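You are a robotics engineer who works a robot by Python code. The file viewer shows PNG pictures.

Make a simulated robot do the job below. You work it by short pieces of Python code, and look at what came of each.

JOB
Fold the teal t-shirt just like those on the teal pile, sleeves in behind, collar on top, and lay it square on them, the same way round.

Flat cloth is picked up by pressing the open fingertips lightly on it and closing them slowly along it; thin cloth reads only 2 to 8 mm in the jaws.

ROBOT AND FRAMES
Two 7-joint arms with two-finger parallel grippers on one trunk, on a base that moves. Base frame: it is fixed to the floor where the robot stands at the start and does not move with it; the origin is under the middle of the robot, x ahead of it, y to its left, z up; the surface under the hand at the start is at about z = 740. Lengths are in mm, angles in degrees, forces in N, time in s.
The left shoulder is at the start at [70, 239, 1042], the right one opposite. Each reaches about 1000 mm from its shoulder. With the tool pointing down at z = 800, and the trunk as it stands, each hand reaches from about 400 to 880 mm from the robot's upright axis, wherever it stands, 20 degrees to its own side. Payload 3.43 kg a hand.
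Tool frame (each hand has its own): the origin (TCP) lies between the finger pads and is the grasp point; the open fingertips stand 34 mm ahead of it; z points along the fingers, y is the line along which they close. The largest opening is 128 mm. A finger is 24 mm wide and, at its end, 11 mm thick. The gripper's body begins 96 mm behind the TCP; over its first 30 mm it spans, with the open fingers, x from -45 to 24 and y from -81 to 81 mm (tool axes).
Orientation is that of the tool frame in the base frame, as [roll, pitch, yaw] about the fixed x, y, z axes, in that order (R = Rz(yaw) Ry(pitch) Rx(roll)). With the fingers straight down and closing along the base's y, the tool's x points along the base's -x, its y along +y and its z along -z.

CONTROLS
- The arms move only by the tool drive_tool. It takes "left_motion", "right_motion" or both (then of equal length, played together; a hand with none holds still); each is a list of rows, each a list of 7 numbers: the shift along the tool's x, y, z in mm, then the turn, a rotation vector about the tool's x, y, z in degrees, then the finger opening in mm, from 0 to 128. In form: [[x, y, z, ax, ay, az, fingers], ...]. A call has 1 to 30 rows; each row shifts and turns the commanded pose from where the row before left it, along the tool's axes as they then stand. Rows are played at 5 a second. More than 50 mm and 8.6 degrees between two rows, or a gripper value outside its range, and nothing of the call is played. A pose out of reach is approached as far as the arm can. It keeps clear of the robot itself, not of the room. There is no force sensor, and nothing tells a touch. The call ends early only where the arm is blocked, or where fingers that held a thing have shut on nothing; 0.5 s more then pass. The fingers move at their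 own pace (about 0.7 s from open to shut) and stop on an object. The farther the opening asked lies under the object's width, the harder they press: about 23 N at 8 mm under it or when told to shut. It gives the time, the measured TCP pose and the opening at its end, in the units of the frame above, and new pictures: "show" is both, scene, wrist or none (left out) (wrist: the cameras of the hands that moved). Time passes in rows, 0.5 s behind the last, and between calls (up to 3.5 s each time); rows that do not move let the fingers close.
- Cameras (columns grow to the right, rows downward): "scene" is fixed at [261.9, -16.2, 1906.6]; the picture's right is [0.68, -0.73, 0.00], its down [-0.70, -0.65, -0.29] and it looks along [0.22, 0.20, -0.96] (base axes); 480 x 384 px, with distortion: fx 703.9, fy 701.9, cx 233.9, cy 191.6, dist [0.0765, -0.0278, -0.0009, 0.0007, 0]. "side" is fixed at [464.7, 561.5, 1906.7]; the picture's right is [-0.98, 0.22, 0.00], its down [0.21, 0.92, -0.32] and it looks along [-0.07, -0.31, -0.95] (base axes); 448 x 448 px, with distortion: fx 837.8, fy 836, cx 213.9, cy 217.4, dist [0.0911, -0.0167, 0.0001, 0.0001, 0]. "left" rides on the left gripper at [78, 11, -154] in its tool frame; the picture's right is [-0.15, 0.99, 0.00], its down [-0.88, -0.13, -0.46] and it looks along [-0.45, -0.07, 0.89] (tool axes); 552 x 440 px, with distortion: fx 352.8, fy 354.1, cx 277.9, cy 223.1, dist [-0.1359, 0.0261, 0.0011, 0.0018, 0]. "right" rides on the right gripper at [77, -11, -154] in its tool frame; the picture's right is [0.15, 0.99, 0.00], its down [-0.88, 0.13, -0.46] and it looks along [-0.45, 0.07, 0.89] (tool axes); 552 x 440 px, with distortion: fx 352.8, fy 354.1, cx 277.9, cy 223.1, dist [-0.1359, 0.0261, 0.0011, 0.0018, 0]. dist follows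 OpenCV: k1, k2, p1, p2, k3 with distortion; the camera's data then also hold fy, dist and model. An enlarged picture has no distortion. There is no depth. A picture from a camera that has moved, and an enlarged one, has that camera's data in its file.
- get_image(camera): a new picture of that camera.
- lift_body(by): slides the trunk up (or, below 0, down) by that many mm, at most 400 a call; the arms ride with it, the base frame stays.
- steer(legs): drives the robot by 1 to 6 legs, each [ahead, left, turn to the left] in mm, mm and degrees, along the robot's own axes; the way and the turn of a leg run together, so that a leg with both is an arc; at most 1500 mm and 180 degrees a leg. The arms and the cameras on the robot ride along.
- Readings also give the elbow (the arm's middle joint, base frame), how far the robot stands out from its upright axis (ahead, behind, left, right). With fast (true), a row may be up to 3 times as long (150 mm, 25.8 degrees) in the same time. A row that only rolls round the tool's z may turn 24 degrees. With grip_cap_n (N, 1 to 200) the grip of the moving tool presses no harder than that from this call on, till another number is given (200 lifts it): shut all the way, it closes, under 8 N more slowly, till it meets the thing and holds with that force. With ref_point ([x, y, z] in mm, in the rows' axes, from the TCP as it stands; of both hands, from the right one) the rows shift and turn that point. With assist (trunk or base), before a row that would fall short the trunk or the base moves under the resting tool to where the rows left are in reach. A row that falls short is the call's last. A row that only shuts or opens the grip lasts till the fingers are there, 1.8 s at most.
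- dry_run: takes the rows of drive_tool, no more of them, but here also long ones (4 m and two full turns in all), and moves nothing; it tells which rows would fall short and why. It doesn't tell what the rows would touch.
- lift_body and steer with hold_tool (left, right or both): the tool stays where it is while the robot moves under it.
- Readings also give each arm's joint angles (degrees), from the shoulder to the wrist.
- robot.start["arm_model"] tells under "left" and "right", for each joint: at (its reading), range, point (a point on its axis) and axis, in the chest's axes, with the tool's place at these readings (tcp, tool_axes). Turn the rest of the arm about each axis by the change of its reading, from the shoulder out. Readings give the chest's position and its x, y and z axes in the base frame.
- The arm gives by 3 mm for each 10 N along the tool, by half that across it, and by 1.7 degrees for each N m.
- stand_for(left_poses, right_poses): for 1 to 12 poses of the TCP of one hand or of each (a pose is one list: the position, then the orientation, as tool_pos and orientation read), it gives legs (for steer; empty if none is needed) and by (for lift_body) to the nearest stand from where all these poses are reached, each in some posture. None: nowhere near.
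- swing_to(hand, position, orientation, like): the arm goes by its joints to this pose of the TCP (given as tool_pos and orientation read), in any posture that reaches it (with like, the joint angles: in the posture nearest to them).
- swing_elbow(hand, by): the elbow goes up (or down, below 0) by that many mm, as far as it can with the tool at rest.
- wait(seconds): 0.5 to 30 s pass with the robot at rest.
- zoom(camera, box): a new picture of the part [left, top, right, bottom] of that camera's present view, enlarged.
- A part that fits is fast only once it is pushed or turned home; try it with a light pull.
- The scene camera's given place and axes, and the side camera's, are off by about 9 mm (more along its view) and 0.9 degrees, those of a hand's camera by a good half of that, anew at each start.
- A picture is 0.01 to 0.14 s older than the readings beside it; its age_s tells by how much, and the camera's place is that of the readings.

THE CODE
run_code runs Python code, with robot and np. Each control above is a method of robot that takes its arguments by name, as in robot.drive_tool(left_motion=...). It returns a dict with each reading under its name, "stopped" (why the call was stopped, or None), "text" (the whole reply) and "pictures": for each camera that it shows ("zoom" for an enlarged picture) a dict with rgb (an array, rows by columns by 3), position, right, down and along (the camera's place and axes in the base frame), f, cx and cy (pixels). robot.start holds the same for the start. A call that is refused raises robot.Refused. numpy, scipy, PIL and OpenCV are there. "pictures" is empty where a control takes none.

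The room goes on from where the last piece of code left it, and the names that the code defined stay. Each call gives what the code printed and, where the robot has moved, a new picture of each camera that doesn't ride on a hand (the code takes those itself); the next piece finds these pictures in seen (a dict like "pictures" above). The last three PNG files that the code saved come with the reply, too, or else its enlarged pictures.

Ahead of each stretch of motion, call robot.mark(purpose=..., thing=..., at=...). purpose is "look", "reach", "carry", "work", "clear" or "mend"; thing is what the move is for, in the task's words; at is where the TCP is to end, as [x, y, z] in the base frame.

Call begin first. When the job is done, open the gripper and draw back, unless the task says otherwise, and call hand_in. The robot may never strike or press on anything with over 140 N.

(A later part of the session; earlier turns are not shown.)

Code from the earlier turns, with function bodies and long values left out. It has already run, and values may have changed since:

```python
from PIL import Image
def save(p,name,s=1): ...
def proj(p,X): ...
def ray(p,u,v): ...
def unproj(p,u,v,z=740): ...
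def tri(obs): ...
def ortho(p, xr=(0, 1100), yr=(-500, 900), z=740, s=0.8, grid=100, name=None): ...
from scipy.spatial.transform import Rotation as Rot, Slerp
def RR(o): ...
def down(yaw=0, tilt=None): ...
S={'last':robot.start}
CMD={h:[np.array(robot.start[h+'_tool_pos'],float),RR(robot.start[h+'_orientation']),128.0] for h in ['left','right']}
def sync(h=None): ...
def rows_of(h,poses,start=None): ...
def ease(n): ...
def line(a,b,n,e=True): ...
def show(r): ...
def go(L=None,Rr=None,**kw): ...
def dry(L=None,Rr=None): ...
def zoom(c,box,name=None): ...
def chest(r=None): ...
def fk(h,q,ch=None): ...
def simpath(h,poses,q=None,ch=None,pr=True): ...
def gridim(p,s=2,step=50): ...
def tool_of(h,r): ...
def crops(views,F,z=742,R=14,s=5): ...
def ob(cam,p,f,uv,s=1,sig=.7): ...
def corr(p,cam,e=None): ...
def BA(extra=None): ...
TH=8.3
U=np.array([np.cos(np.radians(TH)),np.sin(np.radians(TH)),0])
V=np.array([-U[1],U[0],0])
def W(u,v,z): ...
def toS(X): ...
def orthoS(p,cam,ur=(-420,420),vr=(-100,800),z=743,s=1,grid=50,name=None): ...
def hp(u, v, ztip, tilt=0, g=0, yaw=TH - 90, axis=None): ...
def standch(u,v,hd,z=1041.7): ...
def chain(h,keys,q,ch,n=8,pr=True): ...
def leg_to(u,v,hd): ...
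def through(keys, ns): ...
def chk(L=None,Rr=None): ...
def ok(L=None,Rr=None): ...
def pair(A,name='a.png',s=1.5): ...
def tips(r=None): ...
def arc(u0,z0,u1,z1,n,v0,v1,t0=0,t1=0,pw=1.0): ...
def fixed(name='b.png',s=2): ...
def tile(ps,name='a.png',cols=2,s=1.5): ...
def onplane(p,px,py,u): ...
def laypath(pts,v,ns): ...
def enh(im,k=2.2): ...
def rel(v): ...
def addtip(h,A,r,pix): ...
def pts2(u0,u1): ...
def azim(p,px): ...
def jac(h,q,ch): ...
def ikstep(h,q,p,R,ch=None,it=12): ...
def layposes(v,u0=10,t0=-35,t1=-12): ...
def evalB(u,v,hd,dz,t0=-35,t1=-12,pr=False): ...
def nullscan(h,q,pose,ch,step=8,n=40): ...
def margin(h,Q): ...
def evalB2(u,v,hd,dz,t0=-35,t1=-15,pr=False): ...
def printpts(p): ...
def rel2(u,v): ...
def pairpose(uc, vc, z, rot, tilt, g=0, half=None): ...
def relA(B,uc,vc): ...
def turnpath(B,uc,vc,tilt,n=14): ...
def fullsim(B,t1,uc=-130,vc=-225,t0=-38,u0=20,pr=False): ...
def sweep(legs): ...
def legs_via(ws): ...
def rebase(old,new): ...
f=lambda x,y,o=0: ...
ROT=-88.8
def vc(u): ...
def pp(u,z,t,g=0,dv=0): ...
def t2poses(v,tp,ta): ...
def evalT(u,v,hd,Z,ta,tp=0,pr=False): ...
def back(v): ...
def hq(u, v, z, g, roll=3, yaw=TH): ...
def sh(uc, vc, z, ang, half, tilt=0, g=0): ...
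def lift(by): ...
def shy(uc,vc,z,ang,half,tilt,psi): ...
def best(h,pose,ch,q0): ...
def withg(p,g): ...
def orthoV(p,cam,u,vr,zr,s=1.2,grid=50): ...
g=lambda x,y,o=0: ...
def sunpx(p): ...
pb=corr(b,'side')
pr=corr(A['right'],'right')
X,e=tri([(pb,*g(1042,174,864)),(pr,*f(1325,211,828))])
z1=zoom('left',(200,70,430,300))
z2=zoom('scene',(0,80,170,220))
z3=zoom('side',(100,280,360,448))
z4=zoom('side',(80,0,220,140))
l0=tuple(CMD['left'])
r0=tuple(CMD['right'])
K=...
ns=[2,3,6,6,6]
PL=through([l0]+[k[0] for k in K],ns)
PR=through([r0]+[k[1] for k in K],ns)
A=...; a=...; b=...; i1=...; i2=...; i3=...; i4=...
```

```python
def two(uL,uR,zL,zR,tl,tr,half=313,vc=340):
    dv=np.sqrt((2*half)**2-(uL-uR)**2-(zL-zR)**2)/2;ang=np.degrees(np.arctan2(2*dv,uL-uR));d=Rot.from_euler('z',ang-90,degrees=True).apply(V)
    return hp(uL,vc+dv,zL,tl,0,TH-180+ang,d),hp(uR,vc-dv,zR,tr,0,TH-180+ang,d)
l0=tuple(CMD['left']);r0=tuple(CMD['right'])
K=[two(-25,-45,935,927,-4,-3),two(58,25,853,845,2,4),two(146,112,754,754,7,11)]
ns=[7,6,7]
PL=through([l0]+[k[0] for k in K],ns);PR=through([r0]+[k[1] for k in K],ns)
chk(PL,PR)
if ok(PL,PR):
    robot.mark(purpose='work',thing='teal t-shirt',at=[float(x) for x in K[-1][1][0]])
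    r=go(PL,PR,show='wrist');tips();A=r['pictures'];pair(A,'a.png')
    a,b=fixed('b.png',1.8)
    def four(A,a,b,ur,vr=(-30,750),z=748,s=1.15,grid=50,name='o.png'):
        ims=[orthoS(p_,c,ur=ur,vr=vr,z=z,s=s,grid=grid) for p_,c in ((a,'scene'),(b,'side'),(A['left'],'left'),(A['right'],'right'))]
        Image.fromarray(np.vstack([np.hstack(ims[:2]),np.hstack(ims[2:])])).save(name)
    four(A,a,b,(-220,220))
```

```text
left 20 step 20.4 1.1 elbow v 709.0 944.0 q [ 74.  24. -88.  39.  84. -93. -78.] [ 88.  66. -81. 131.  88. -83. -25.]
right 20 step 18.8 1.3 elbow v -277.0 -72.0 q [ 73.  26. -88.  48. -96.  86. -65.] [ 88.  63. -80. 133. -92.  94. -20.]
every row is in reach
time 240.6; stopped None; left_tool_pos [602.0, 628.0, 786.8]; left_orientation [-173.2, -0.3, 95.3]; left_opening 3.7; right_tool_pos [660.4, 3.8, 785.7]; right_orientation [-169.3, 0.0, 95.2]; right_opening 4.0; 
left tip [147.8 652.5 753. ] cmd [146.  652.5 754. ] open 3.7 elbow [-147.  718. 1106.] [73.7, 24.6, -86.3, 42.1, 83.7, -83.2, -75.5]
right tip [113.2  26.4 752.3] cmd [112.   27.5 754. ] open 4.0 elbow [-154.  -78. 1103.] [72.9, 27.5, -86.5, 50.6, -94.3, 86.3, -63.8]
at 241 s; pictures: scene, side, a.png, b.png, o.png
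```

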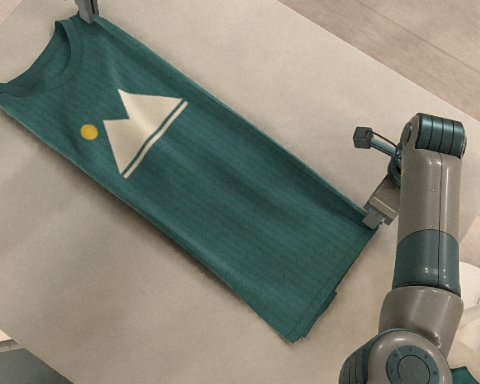

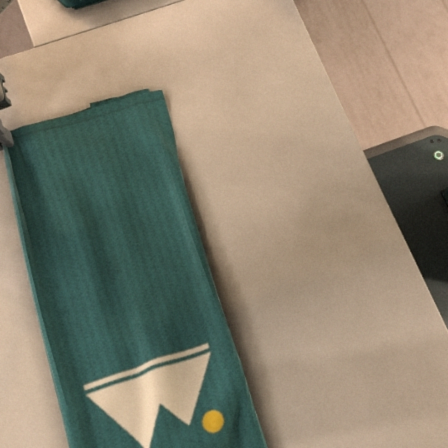

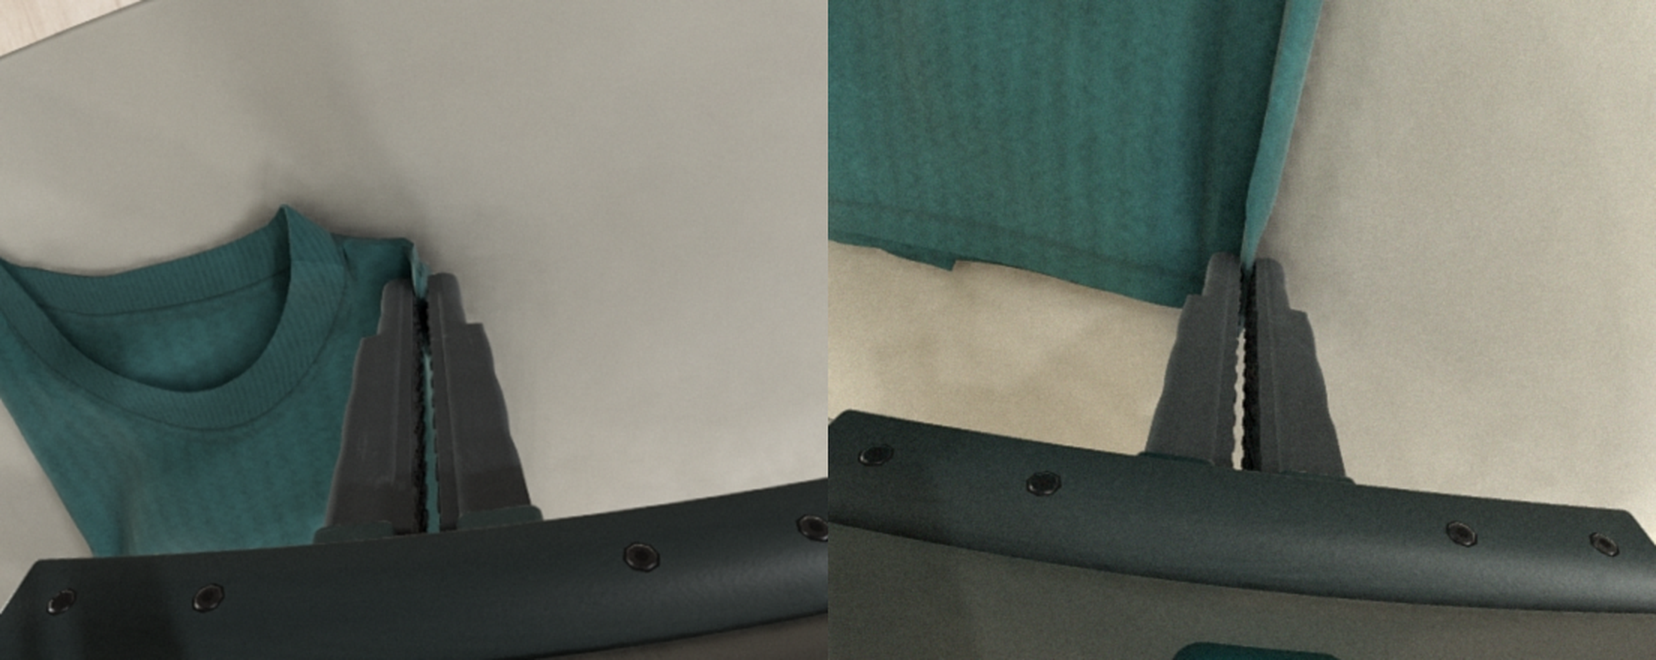

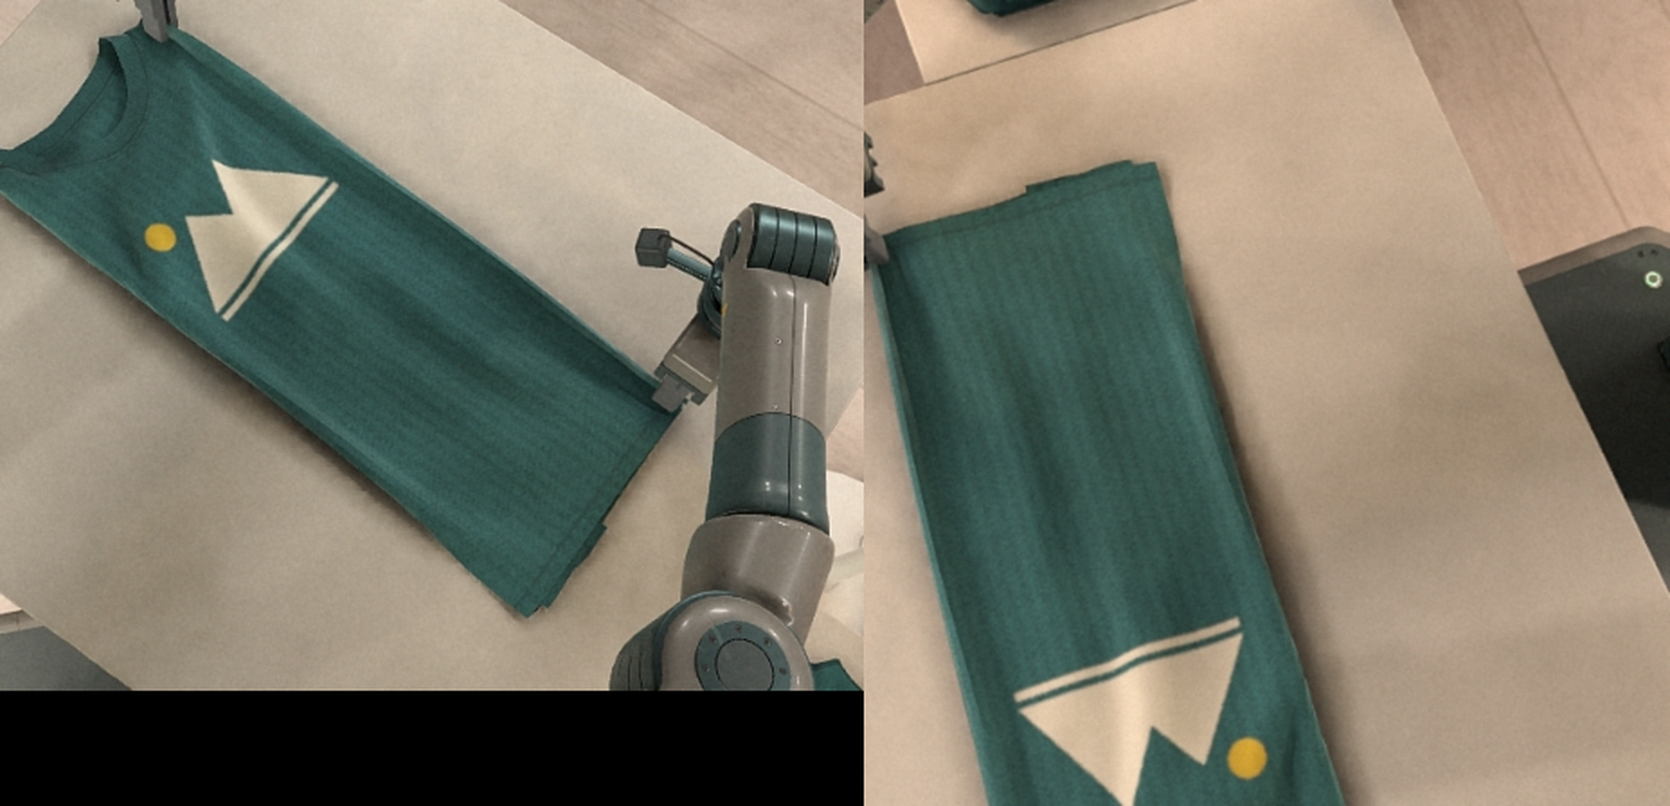

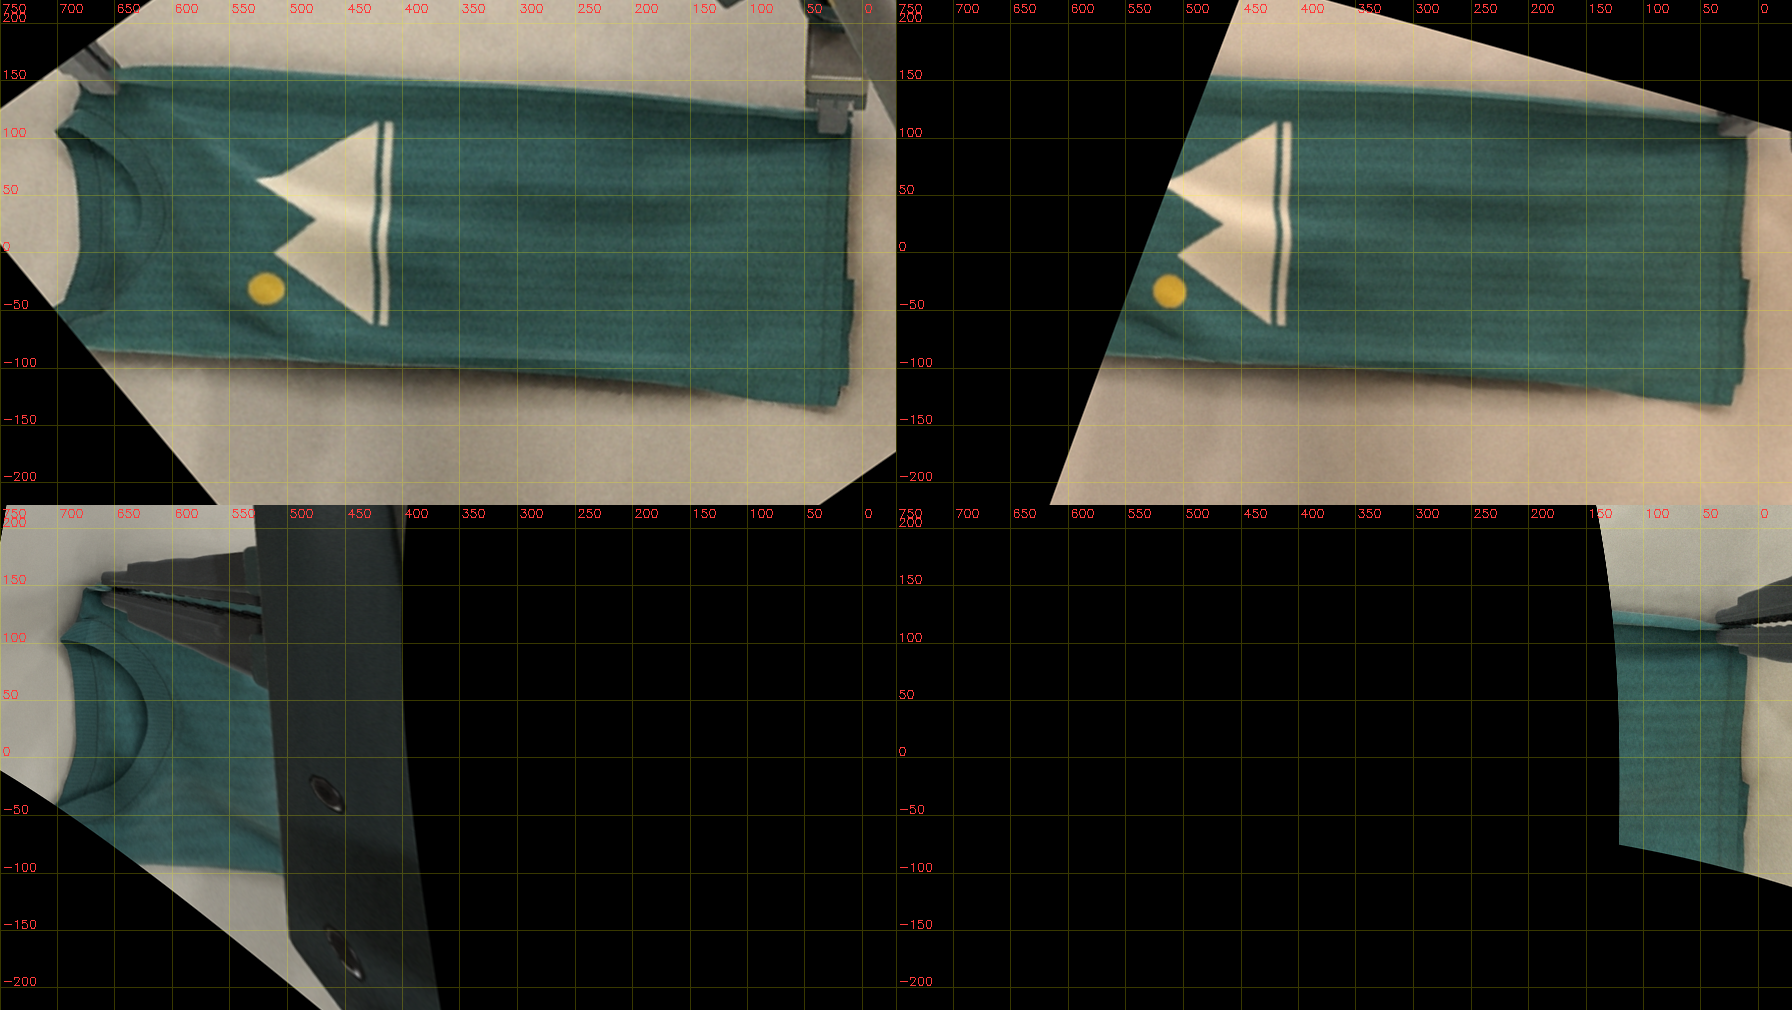

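```python
l0=tuple(CMD['left']);r0=tuple(CMD['right'])
def rel2(du,z,g):
    a_,b_=two(146+du,112+du,z,z,7,11);return withg(a_,g),withg(b_,g)
Rl=[rel2(1,754,18),rel2(4,758,30),rel2(9,769,38),rel2(12,790,44)]
La=hp(120,635,850,2,52,TH-80);Ra=hp(118,45,850,4,52,TH-80)
Lb=hp(30,550,885,-2,60,TH-45);Rb=hp(115,135,885,2,60,TH-45)
PL=[x[0] for x in Rl]+through([Rl[-1][0],La,Lb],[4,6]);PR=[x[1] for x in Rl]+through([Rl[-1][1],Ra,Rb],[4,6])
chk(PL,PR)
if ok(PL,PR):
    robot.mark(purpose='clear',thing='teal t-shirt',at=[float(x) for x in Rb[0]])
    r=go(PL,PR,show='wrist');tips();A=r['pictures'];pair(A,'a.png')
    a,b=fixed('b.png',1.8);four(A,a,b,(-220,220),z=752)
```

```text
left 14 step 26.5 7.2 elbow v 703.0 818.0 q [ 74.  23. -86.  37.  80. -90. -79.] [ 80.  40. -83.  98.  85. -83.  12.]
right 14 step 21.2 7.1 elbow v -118.0 -68.0 q [ 73.  26. -87.  47. -95.  87. -90.] [ 83.  33. -86.  72. -93.  90. -63.]
every row is in reach
time 244.2; stopped None; left_tool_pos [495.7, 509.6, 918.0]; left_orientation [178.3, 1.5, 143.1]; left_opening 60.1; right_tool_pos [642.1, 110.4, 917.3]; right_orientation [-178.7, -1.4, 143.2]; right_opening 58.9; 
left tip [ 30.9 550.4 884. ] cmd [ 30. 550. 885.] open 60.1 elbow [-190.  819. 1161.] [80.5, 39.9, -85.0, 98.7, 80.4, -88.8, 13.2]
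right tip [115.7 134.2 883.3] cmd [115. 135. 885.] open 58.9 elbow [-141.  -82. 1168.] [82.5, 28.0, -85.7, 73.1, -95.4, 89.9, -89.9]
at 244 s; pictures: scene, side, a.png, b.png, o.png
```

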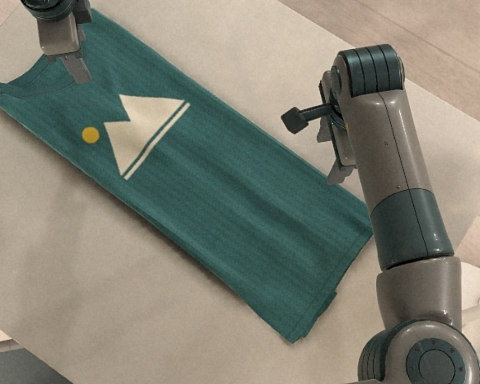

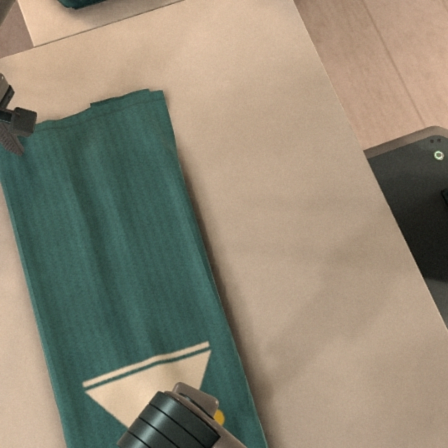

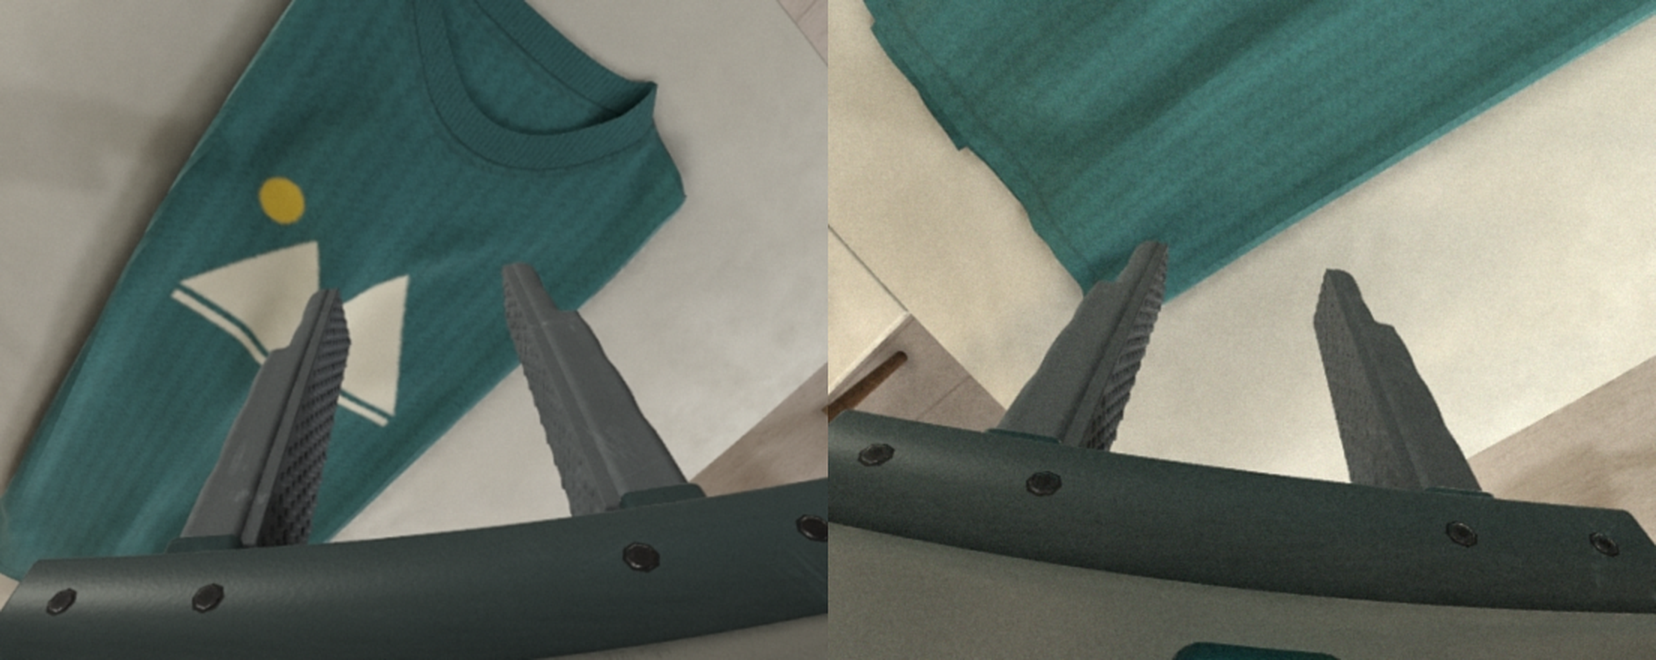

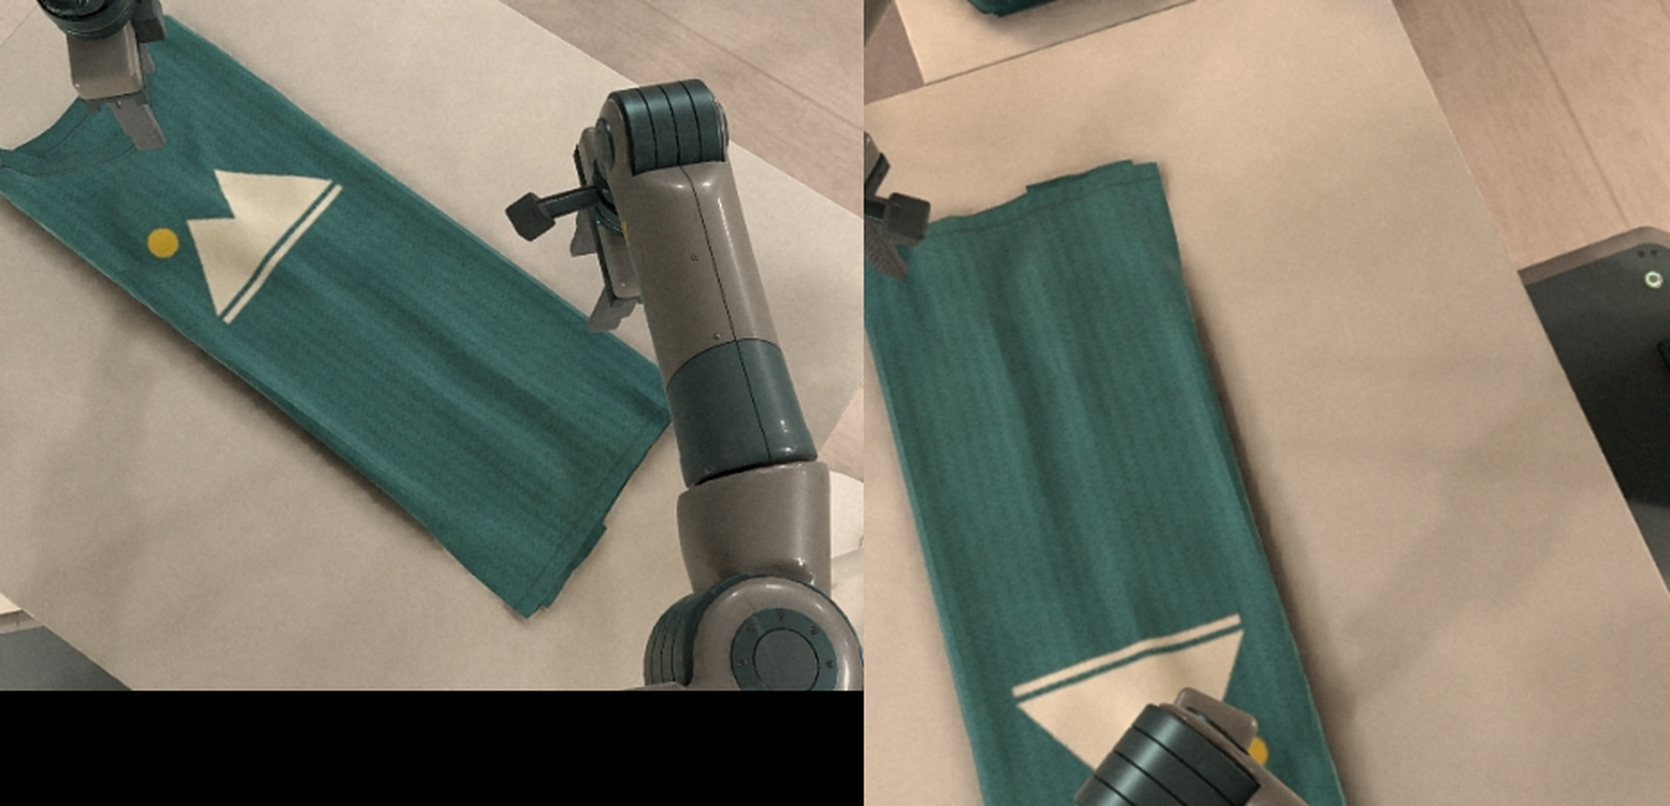

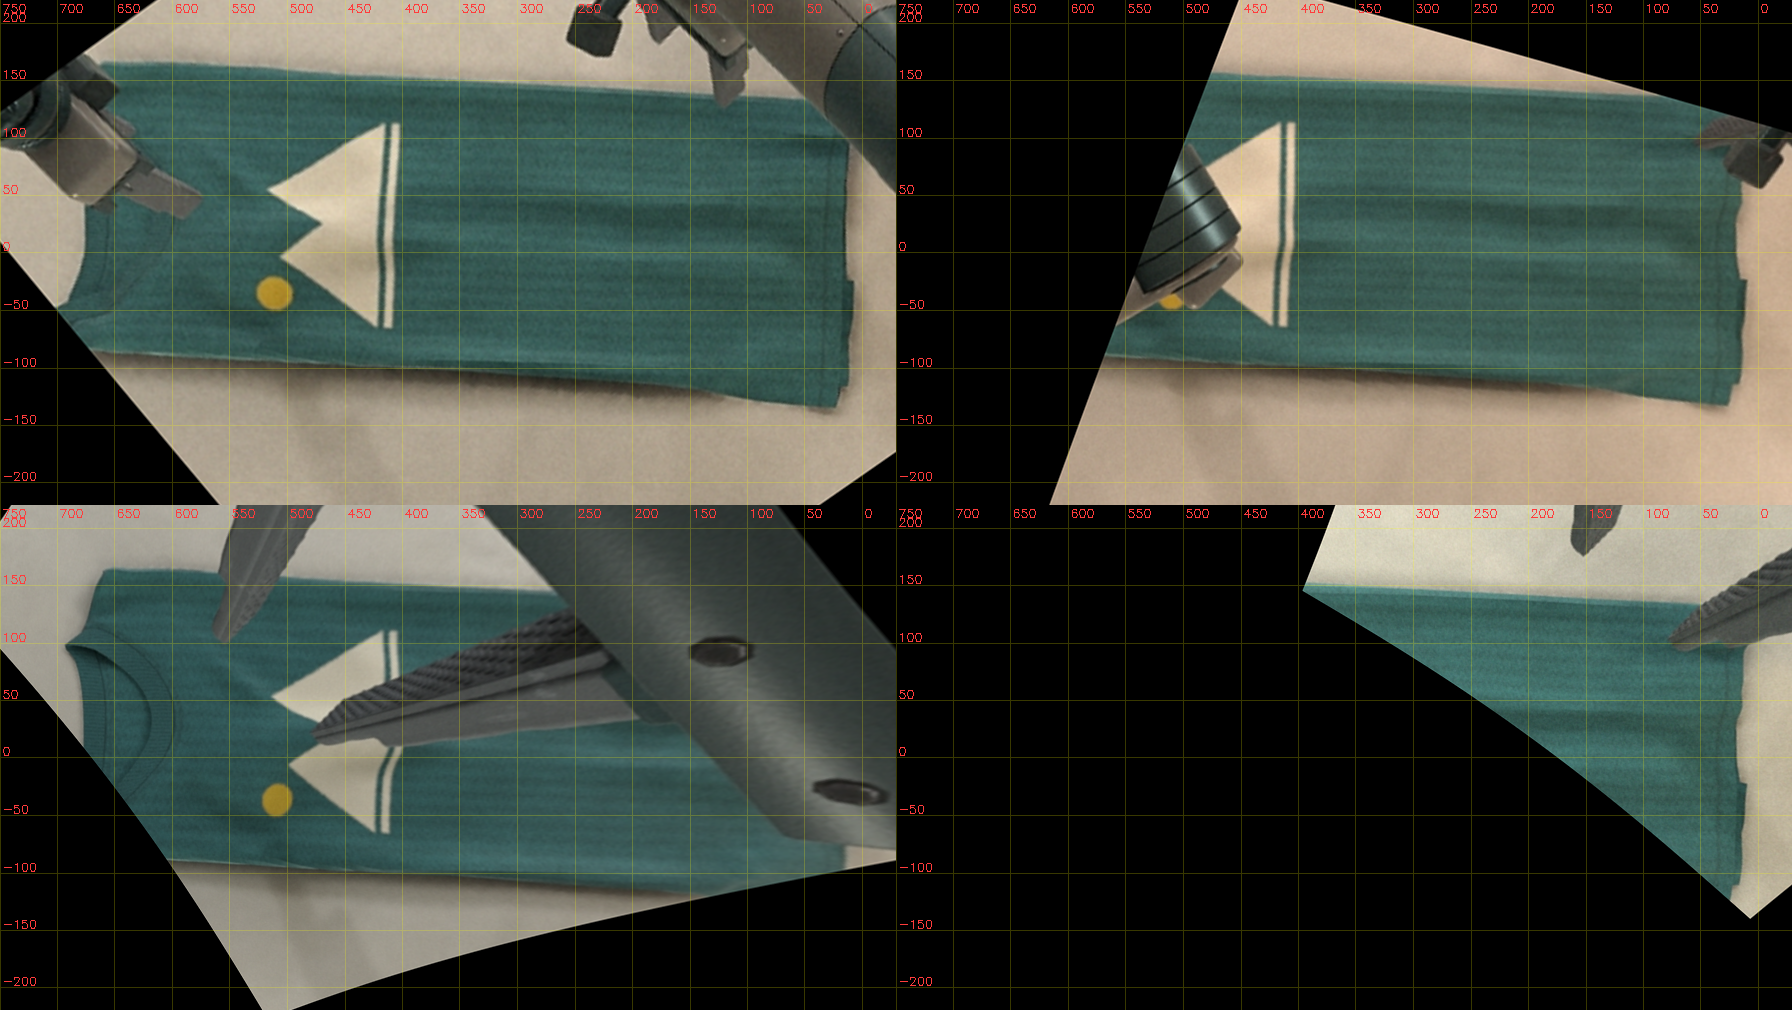

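```python
HALF=80.;SPL=4.
def pairpose(uc,vc,z,rot,tilt,g=0,half=None,spl=None):
    half=HALF if half is None else half;spl=SPL if spl is None else spl
    Rz=Rot.from_euler('z',rot,degrees=True);d=Rz.apply(U);n=Rz.apply(V);out=[]
    for sg in (-1,1):
        R=Rot.from_rotvec(-d*tilt,degrees=True)*down(TH+rot,n*sg*spl);p=W(uc,vc,z)+sg*half*d
        out.append((p-34*R.apply([0,0,1]),R,g))
    return out
UC,VC,R0=24.5,350.,-3.2
l0=tuple(CMD['left']);r0=tuple(CMD['right'])
K1=pairpose(UC,VC,800,R0,0,64);K2=pairpose(UC,VC,762,R0,0,64);K3=pairpose(UC,VC,741,R0,0,64)
Lm=hp(-45,440,865,-4,64,TH-18);Rm=hp(112,255,865,4,64,TH-18)
PL=through([l0,Lm,K1[0],K2[0],K3[0]],[5,6,3,3]);PR=through([r0,Rm,K1[1],K2[1],K3[1]],[5,6,3,3])
chk(PL,PR);ok(PL,PR)
print(vc(-340),vc(0),ROT)
```

```text
left 17 step 32.8 6.6 elbow v 682.0 811.0 q [ 66.  20. -90. 100.  62. -91.  25.] [ 80.  39. -85. 111.  80. -85.  80.]
right 17 step 27.5 6.6 elbow v -58.0 125.0 q [  73.   -0.  -91.   46.  -99.   80. -130.] [ 83.  24. -86.  71. -95.  90. -95.]
every row is in reach
-301.937158958271 -294.8151742289866 -88.8
at 244 s; pictures: scene, side
```

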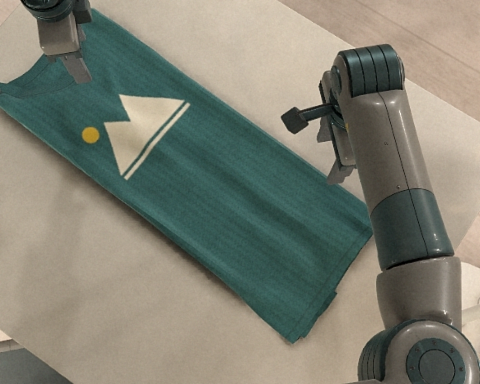

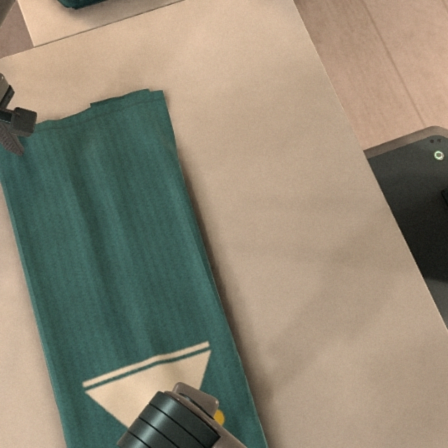

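```python
x_,y_,hA=S['last']['robot x, y, heading'];sA=toS([x_,y_,0])[:2]
B=(-740,140,-35);u1,v1,r1=relA(B,-130,-225);print(sA,hA,u1,v1,r1)
T=[K1,K3,pairpose(UC,VC,996,R0,0,0)]+[pairpose(UC+(u1-UC)*t,VC+(v1-VC)*t,996,R0+(r1-R0)*t,-38*t) for t in (.25,.5,.75,1)]
good=ok([t[0] for t in T],[t[1] for t in T])
if good:
    robot.mark(purpose='reach',thing='teal t-shirt',at=[float(x) for x in K3[1][0]])
    r=go(PL[:14],PR[:14],show='wrist');tips();A=r['pictures'];pair(A,'a.png')
    i3=orthoS(A['left'],'left',ur=(-140,190),vr=(230,470),z=752,s=3,grid=20)
    i4=orthoS(A['right'],'right',ur=(-140,190),vr=(230,470),z=752,s=3,grid=20)
    Image.fromarray(np.hstack([i3,i4])).save('o.png')
```

```text
[-602.48593858  329.26923597] 8.4 106.46230604536595 381.3977928553821 -54.9
every row is in reach
time 247.8; stopped None; left_tool_pos [437.8, 303.8, 794.9]; left_orientation [-180.0, 4.2, -174.9]; left_opening 63.2; right_tool_pos [602.4, 317.6, 794.4]; right_orientation [-179.9, -4.1, -175.0]; right_opening 64.8; 
left tip [-55.  354.9 761. ] cmd [-55.4 354.5 762. ] open 63.2 elbow [-151.  685. 1061.] [68.0, 19.9, -89.9, 102.6, 63.8, -86.7, 80.0]
right tip [105.  345.  760.5] cmd [104.4 345.5 762. ] open 64.8 elbow [-119.  114. 1104.] [75.0, 1.3, -91.4, 49.5, -97.4, 81.4, -127.6]
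at 248 s; pictures: scene, side, a.png, o.png
```

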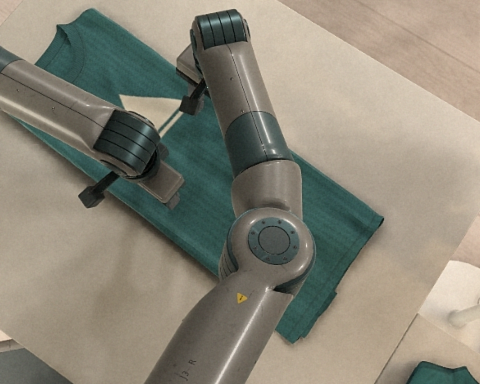

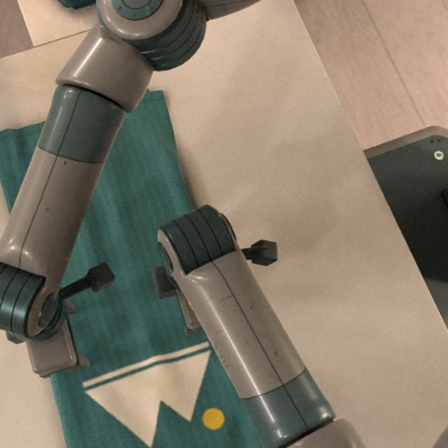

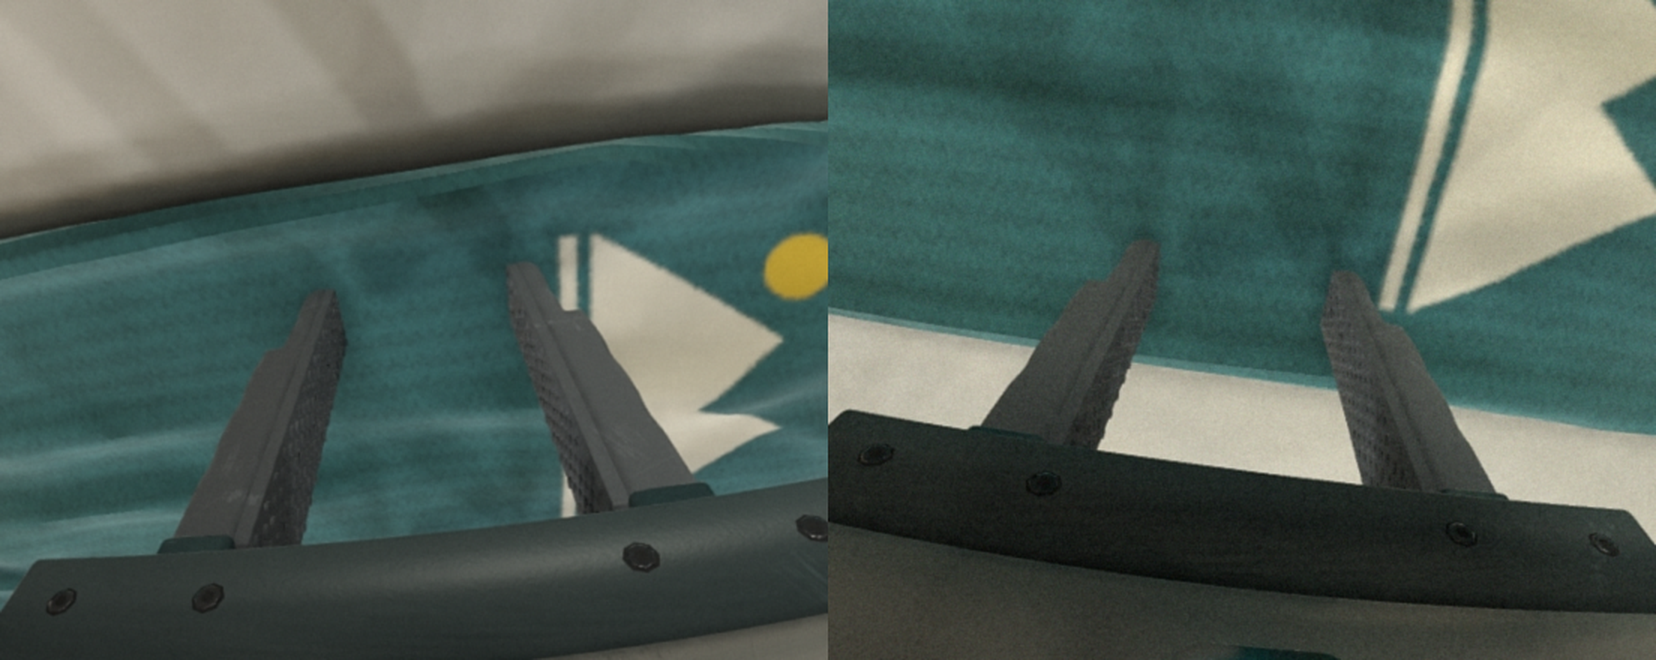

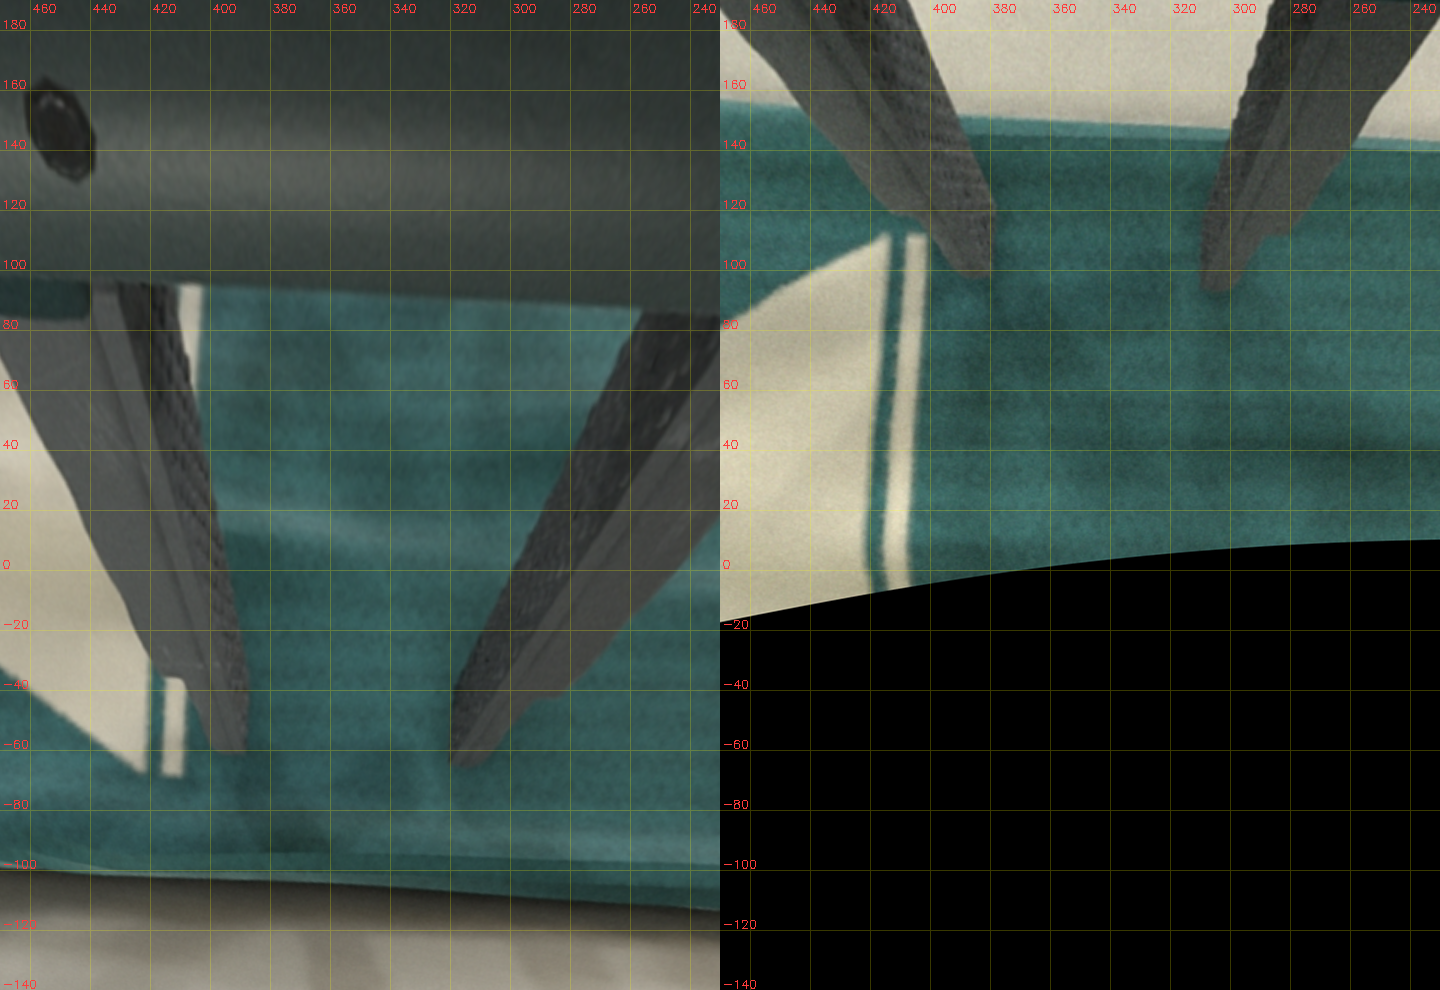

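```python
UC=22.5
def pz(zl,zr,g,half=None): return pairpose(UC,VC,zl,R0,0,g,half)[0],pairpose(UC,VC,zr,R0,0,g,half)[1]
ks=[pz(752,752.5,64),pz(744,745,64),pz(740.5,741.3,64),pz(740.5,741.3,64)]
r=go([k[0] for k in ks],[k[1] for k in ks],show='wrist');tips();A=r['pictures']
dl=toS(tool_of('left',r)[0])[2]-toS(CMD['left'][0])[2];dr=toS(tool_of('right',r)[0])[2]-toS(CMD['right'][0])[2];print(dl,dr)
pair(A,'a.png')
```

```text
time 249.4; stopped None; left_tool_pos [436.4, 303.4, 777.7]; left_orientation [-180.0, 4.2, -174.9]; left_opening 63.2; right_tool_pos [600.3, 318.4, 778.5]; right_orientation [180.0, -3.8, -175.0]; right_opening 62.6; 
left tip [-56.4 354.7 743.8] cmd [-57.4 354.5 740.5] open 63.2 elbow [-155.  683. 1050.] [66.5, 19.7, -90.5, 101.2, 62.3, -85.4, 79.3]
right tip [103.2 346.2 744.6] cmd [102.4 345.5 741.3] open 62.6 elbow [-121.  119. 1094.] [73.7, 0.6, -91.9, 48.0, -98.0, 79.9, -128.4]
3.282822291165985 3.282822291165985
at 249 s; pictures: scene, side, a.png
```

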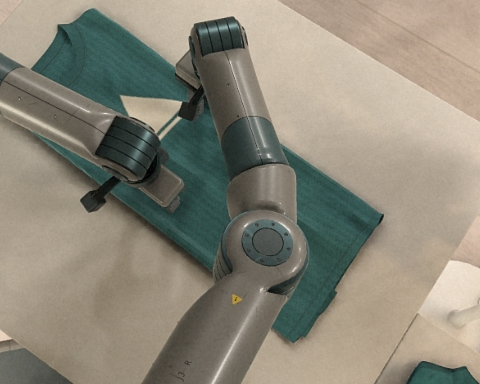

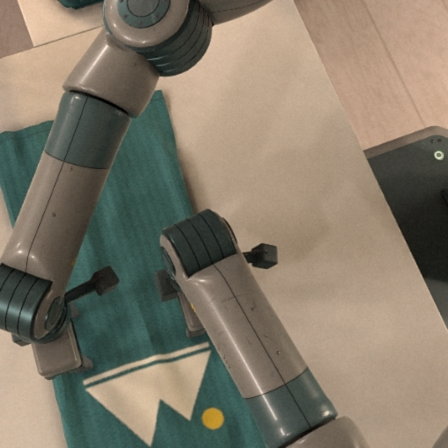

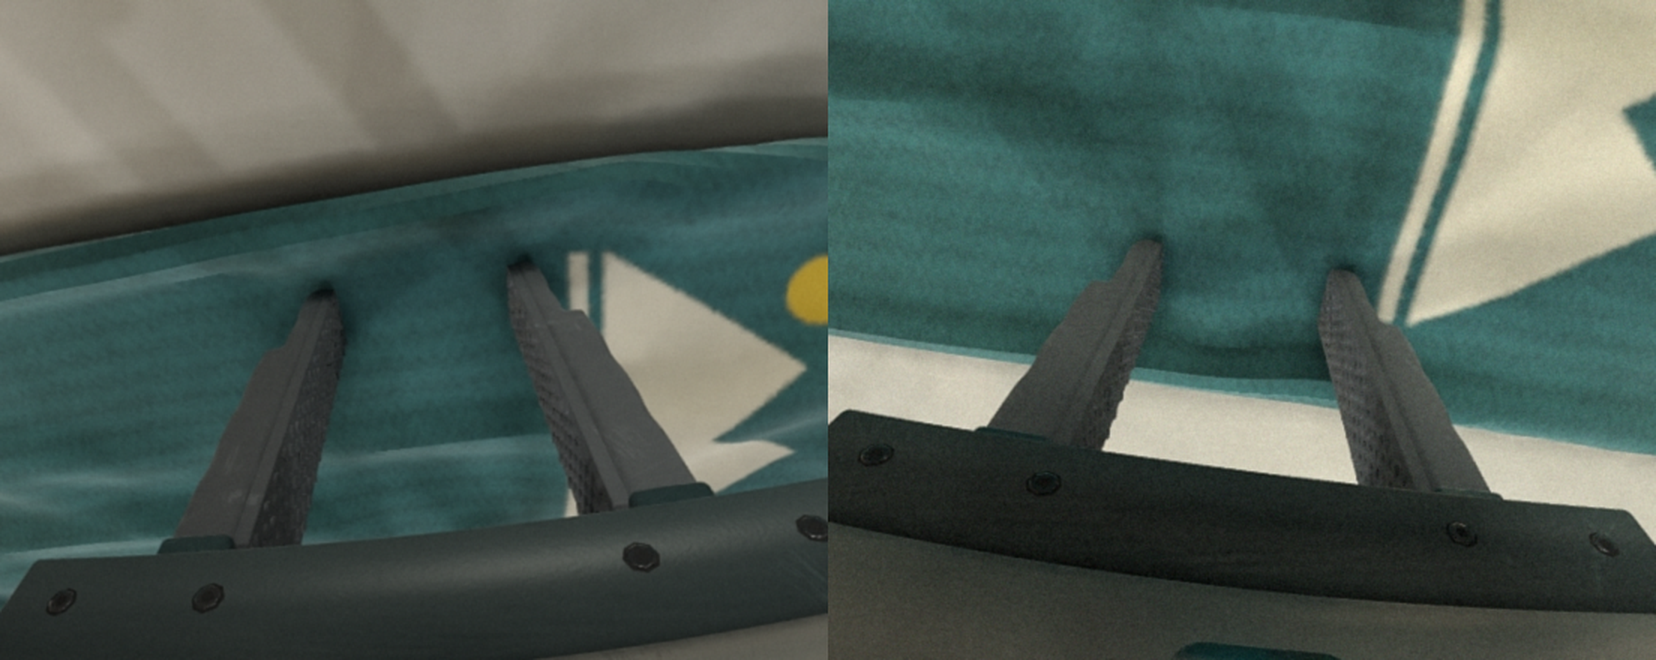

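```python
robot.mark(purpose='work',thing='teal t-shirt',at=[float(x) for x in pairpose(UC,VC,1142,R0,0)[1][0]])
ks=[pz(740.5,741.3,g) for g in [58,52,46,40,34,28,22,16,10,4,0,0]]
r=go([k[0] for k in ks],[k[1] for k in ks],show='wrist');tips();A=r['pictures']
pair(A,'a.png');a,b=fixed('b.png',1.8);four(A,a,b,(-220,220),z=752)
```

```text
time 254.0; stopped None; left_tool_pos [436.2, 303.3, 778.5]; left_orientation [-179.9, 4.3, -174.8]; left_opening 7.4; right_tool_pos [600.6, 318.9, 779.1]; right_orientation [179.6, -3.7, -174.8]; right_opening 9.6; 
left tip [-56.6 354.6 744.6] cmd [-57.4 354.5 740.5] open 7.4 elbow [-154.  684. 1054.] [67.0, 19.7, -91.1, 101.3, 62.6, -84.8, 79.7]
right tip [103.6 346.9 745.2] cmd [102.4 345.5 741.3] open 9.6 elbow [-121.  118. 1094.] [73.7, 0.7, -91.7, 48.0, -97.9, 79.6, -128.6]
at 254 s; pictures: scene, side, a.png, b.png, o.png
```

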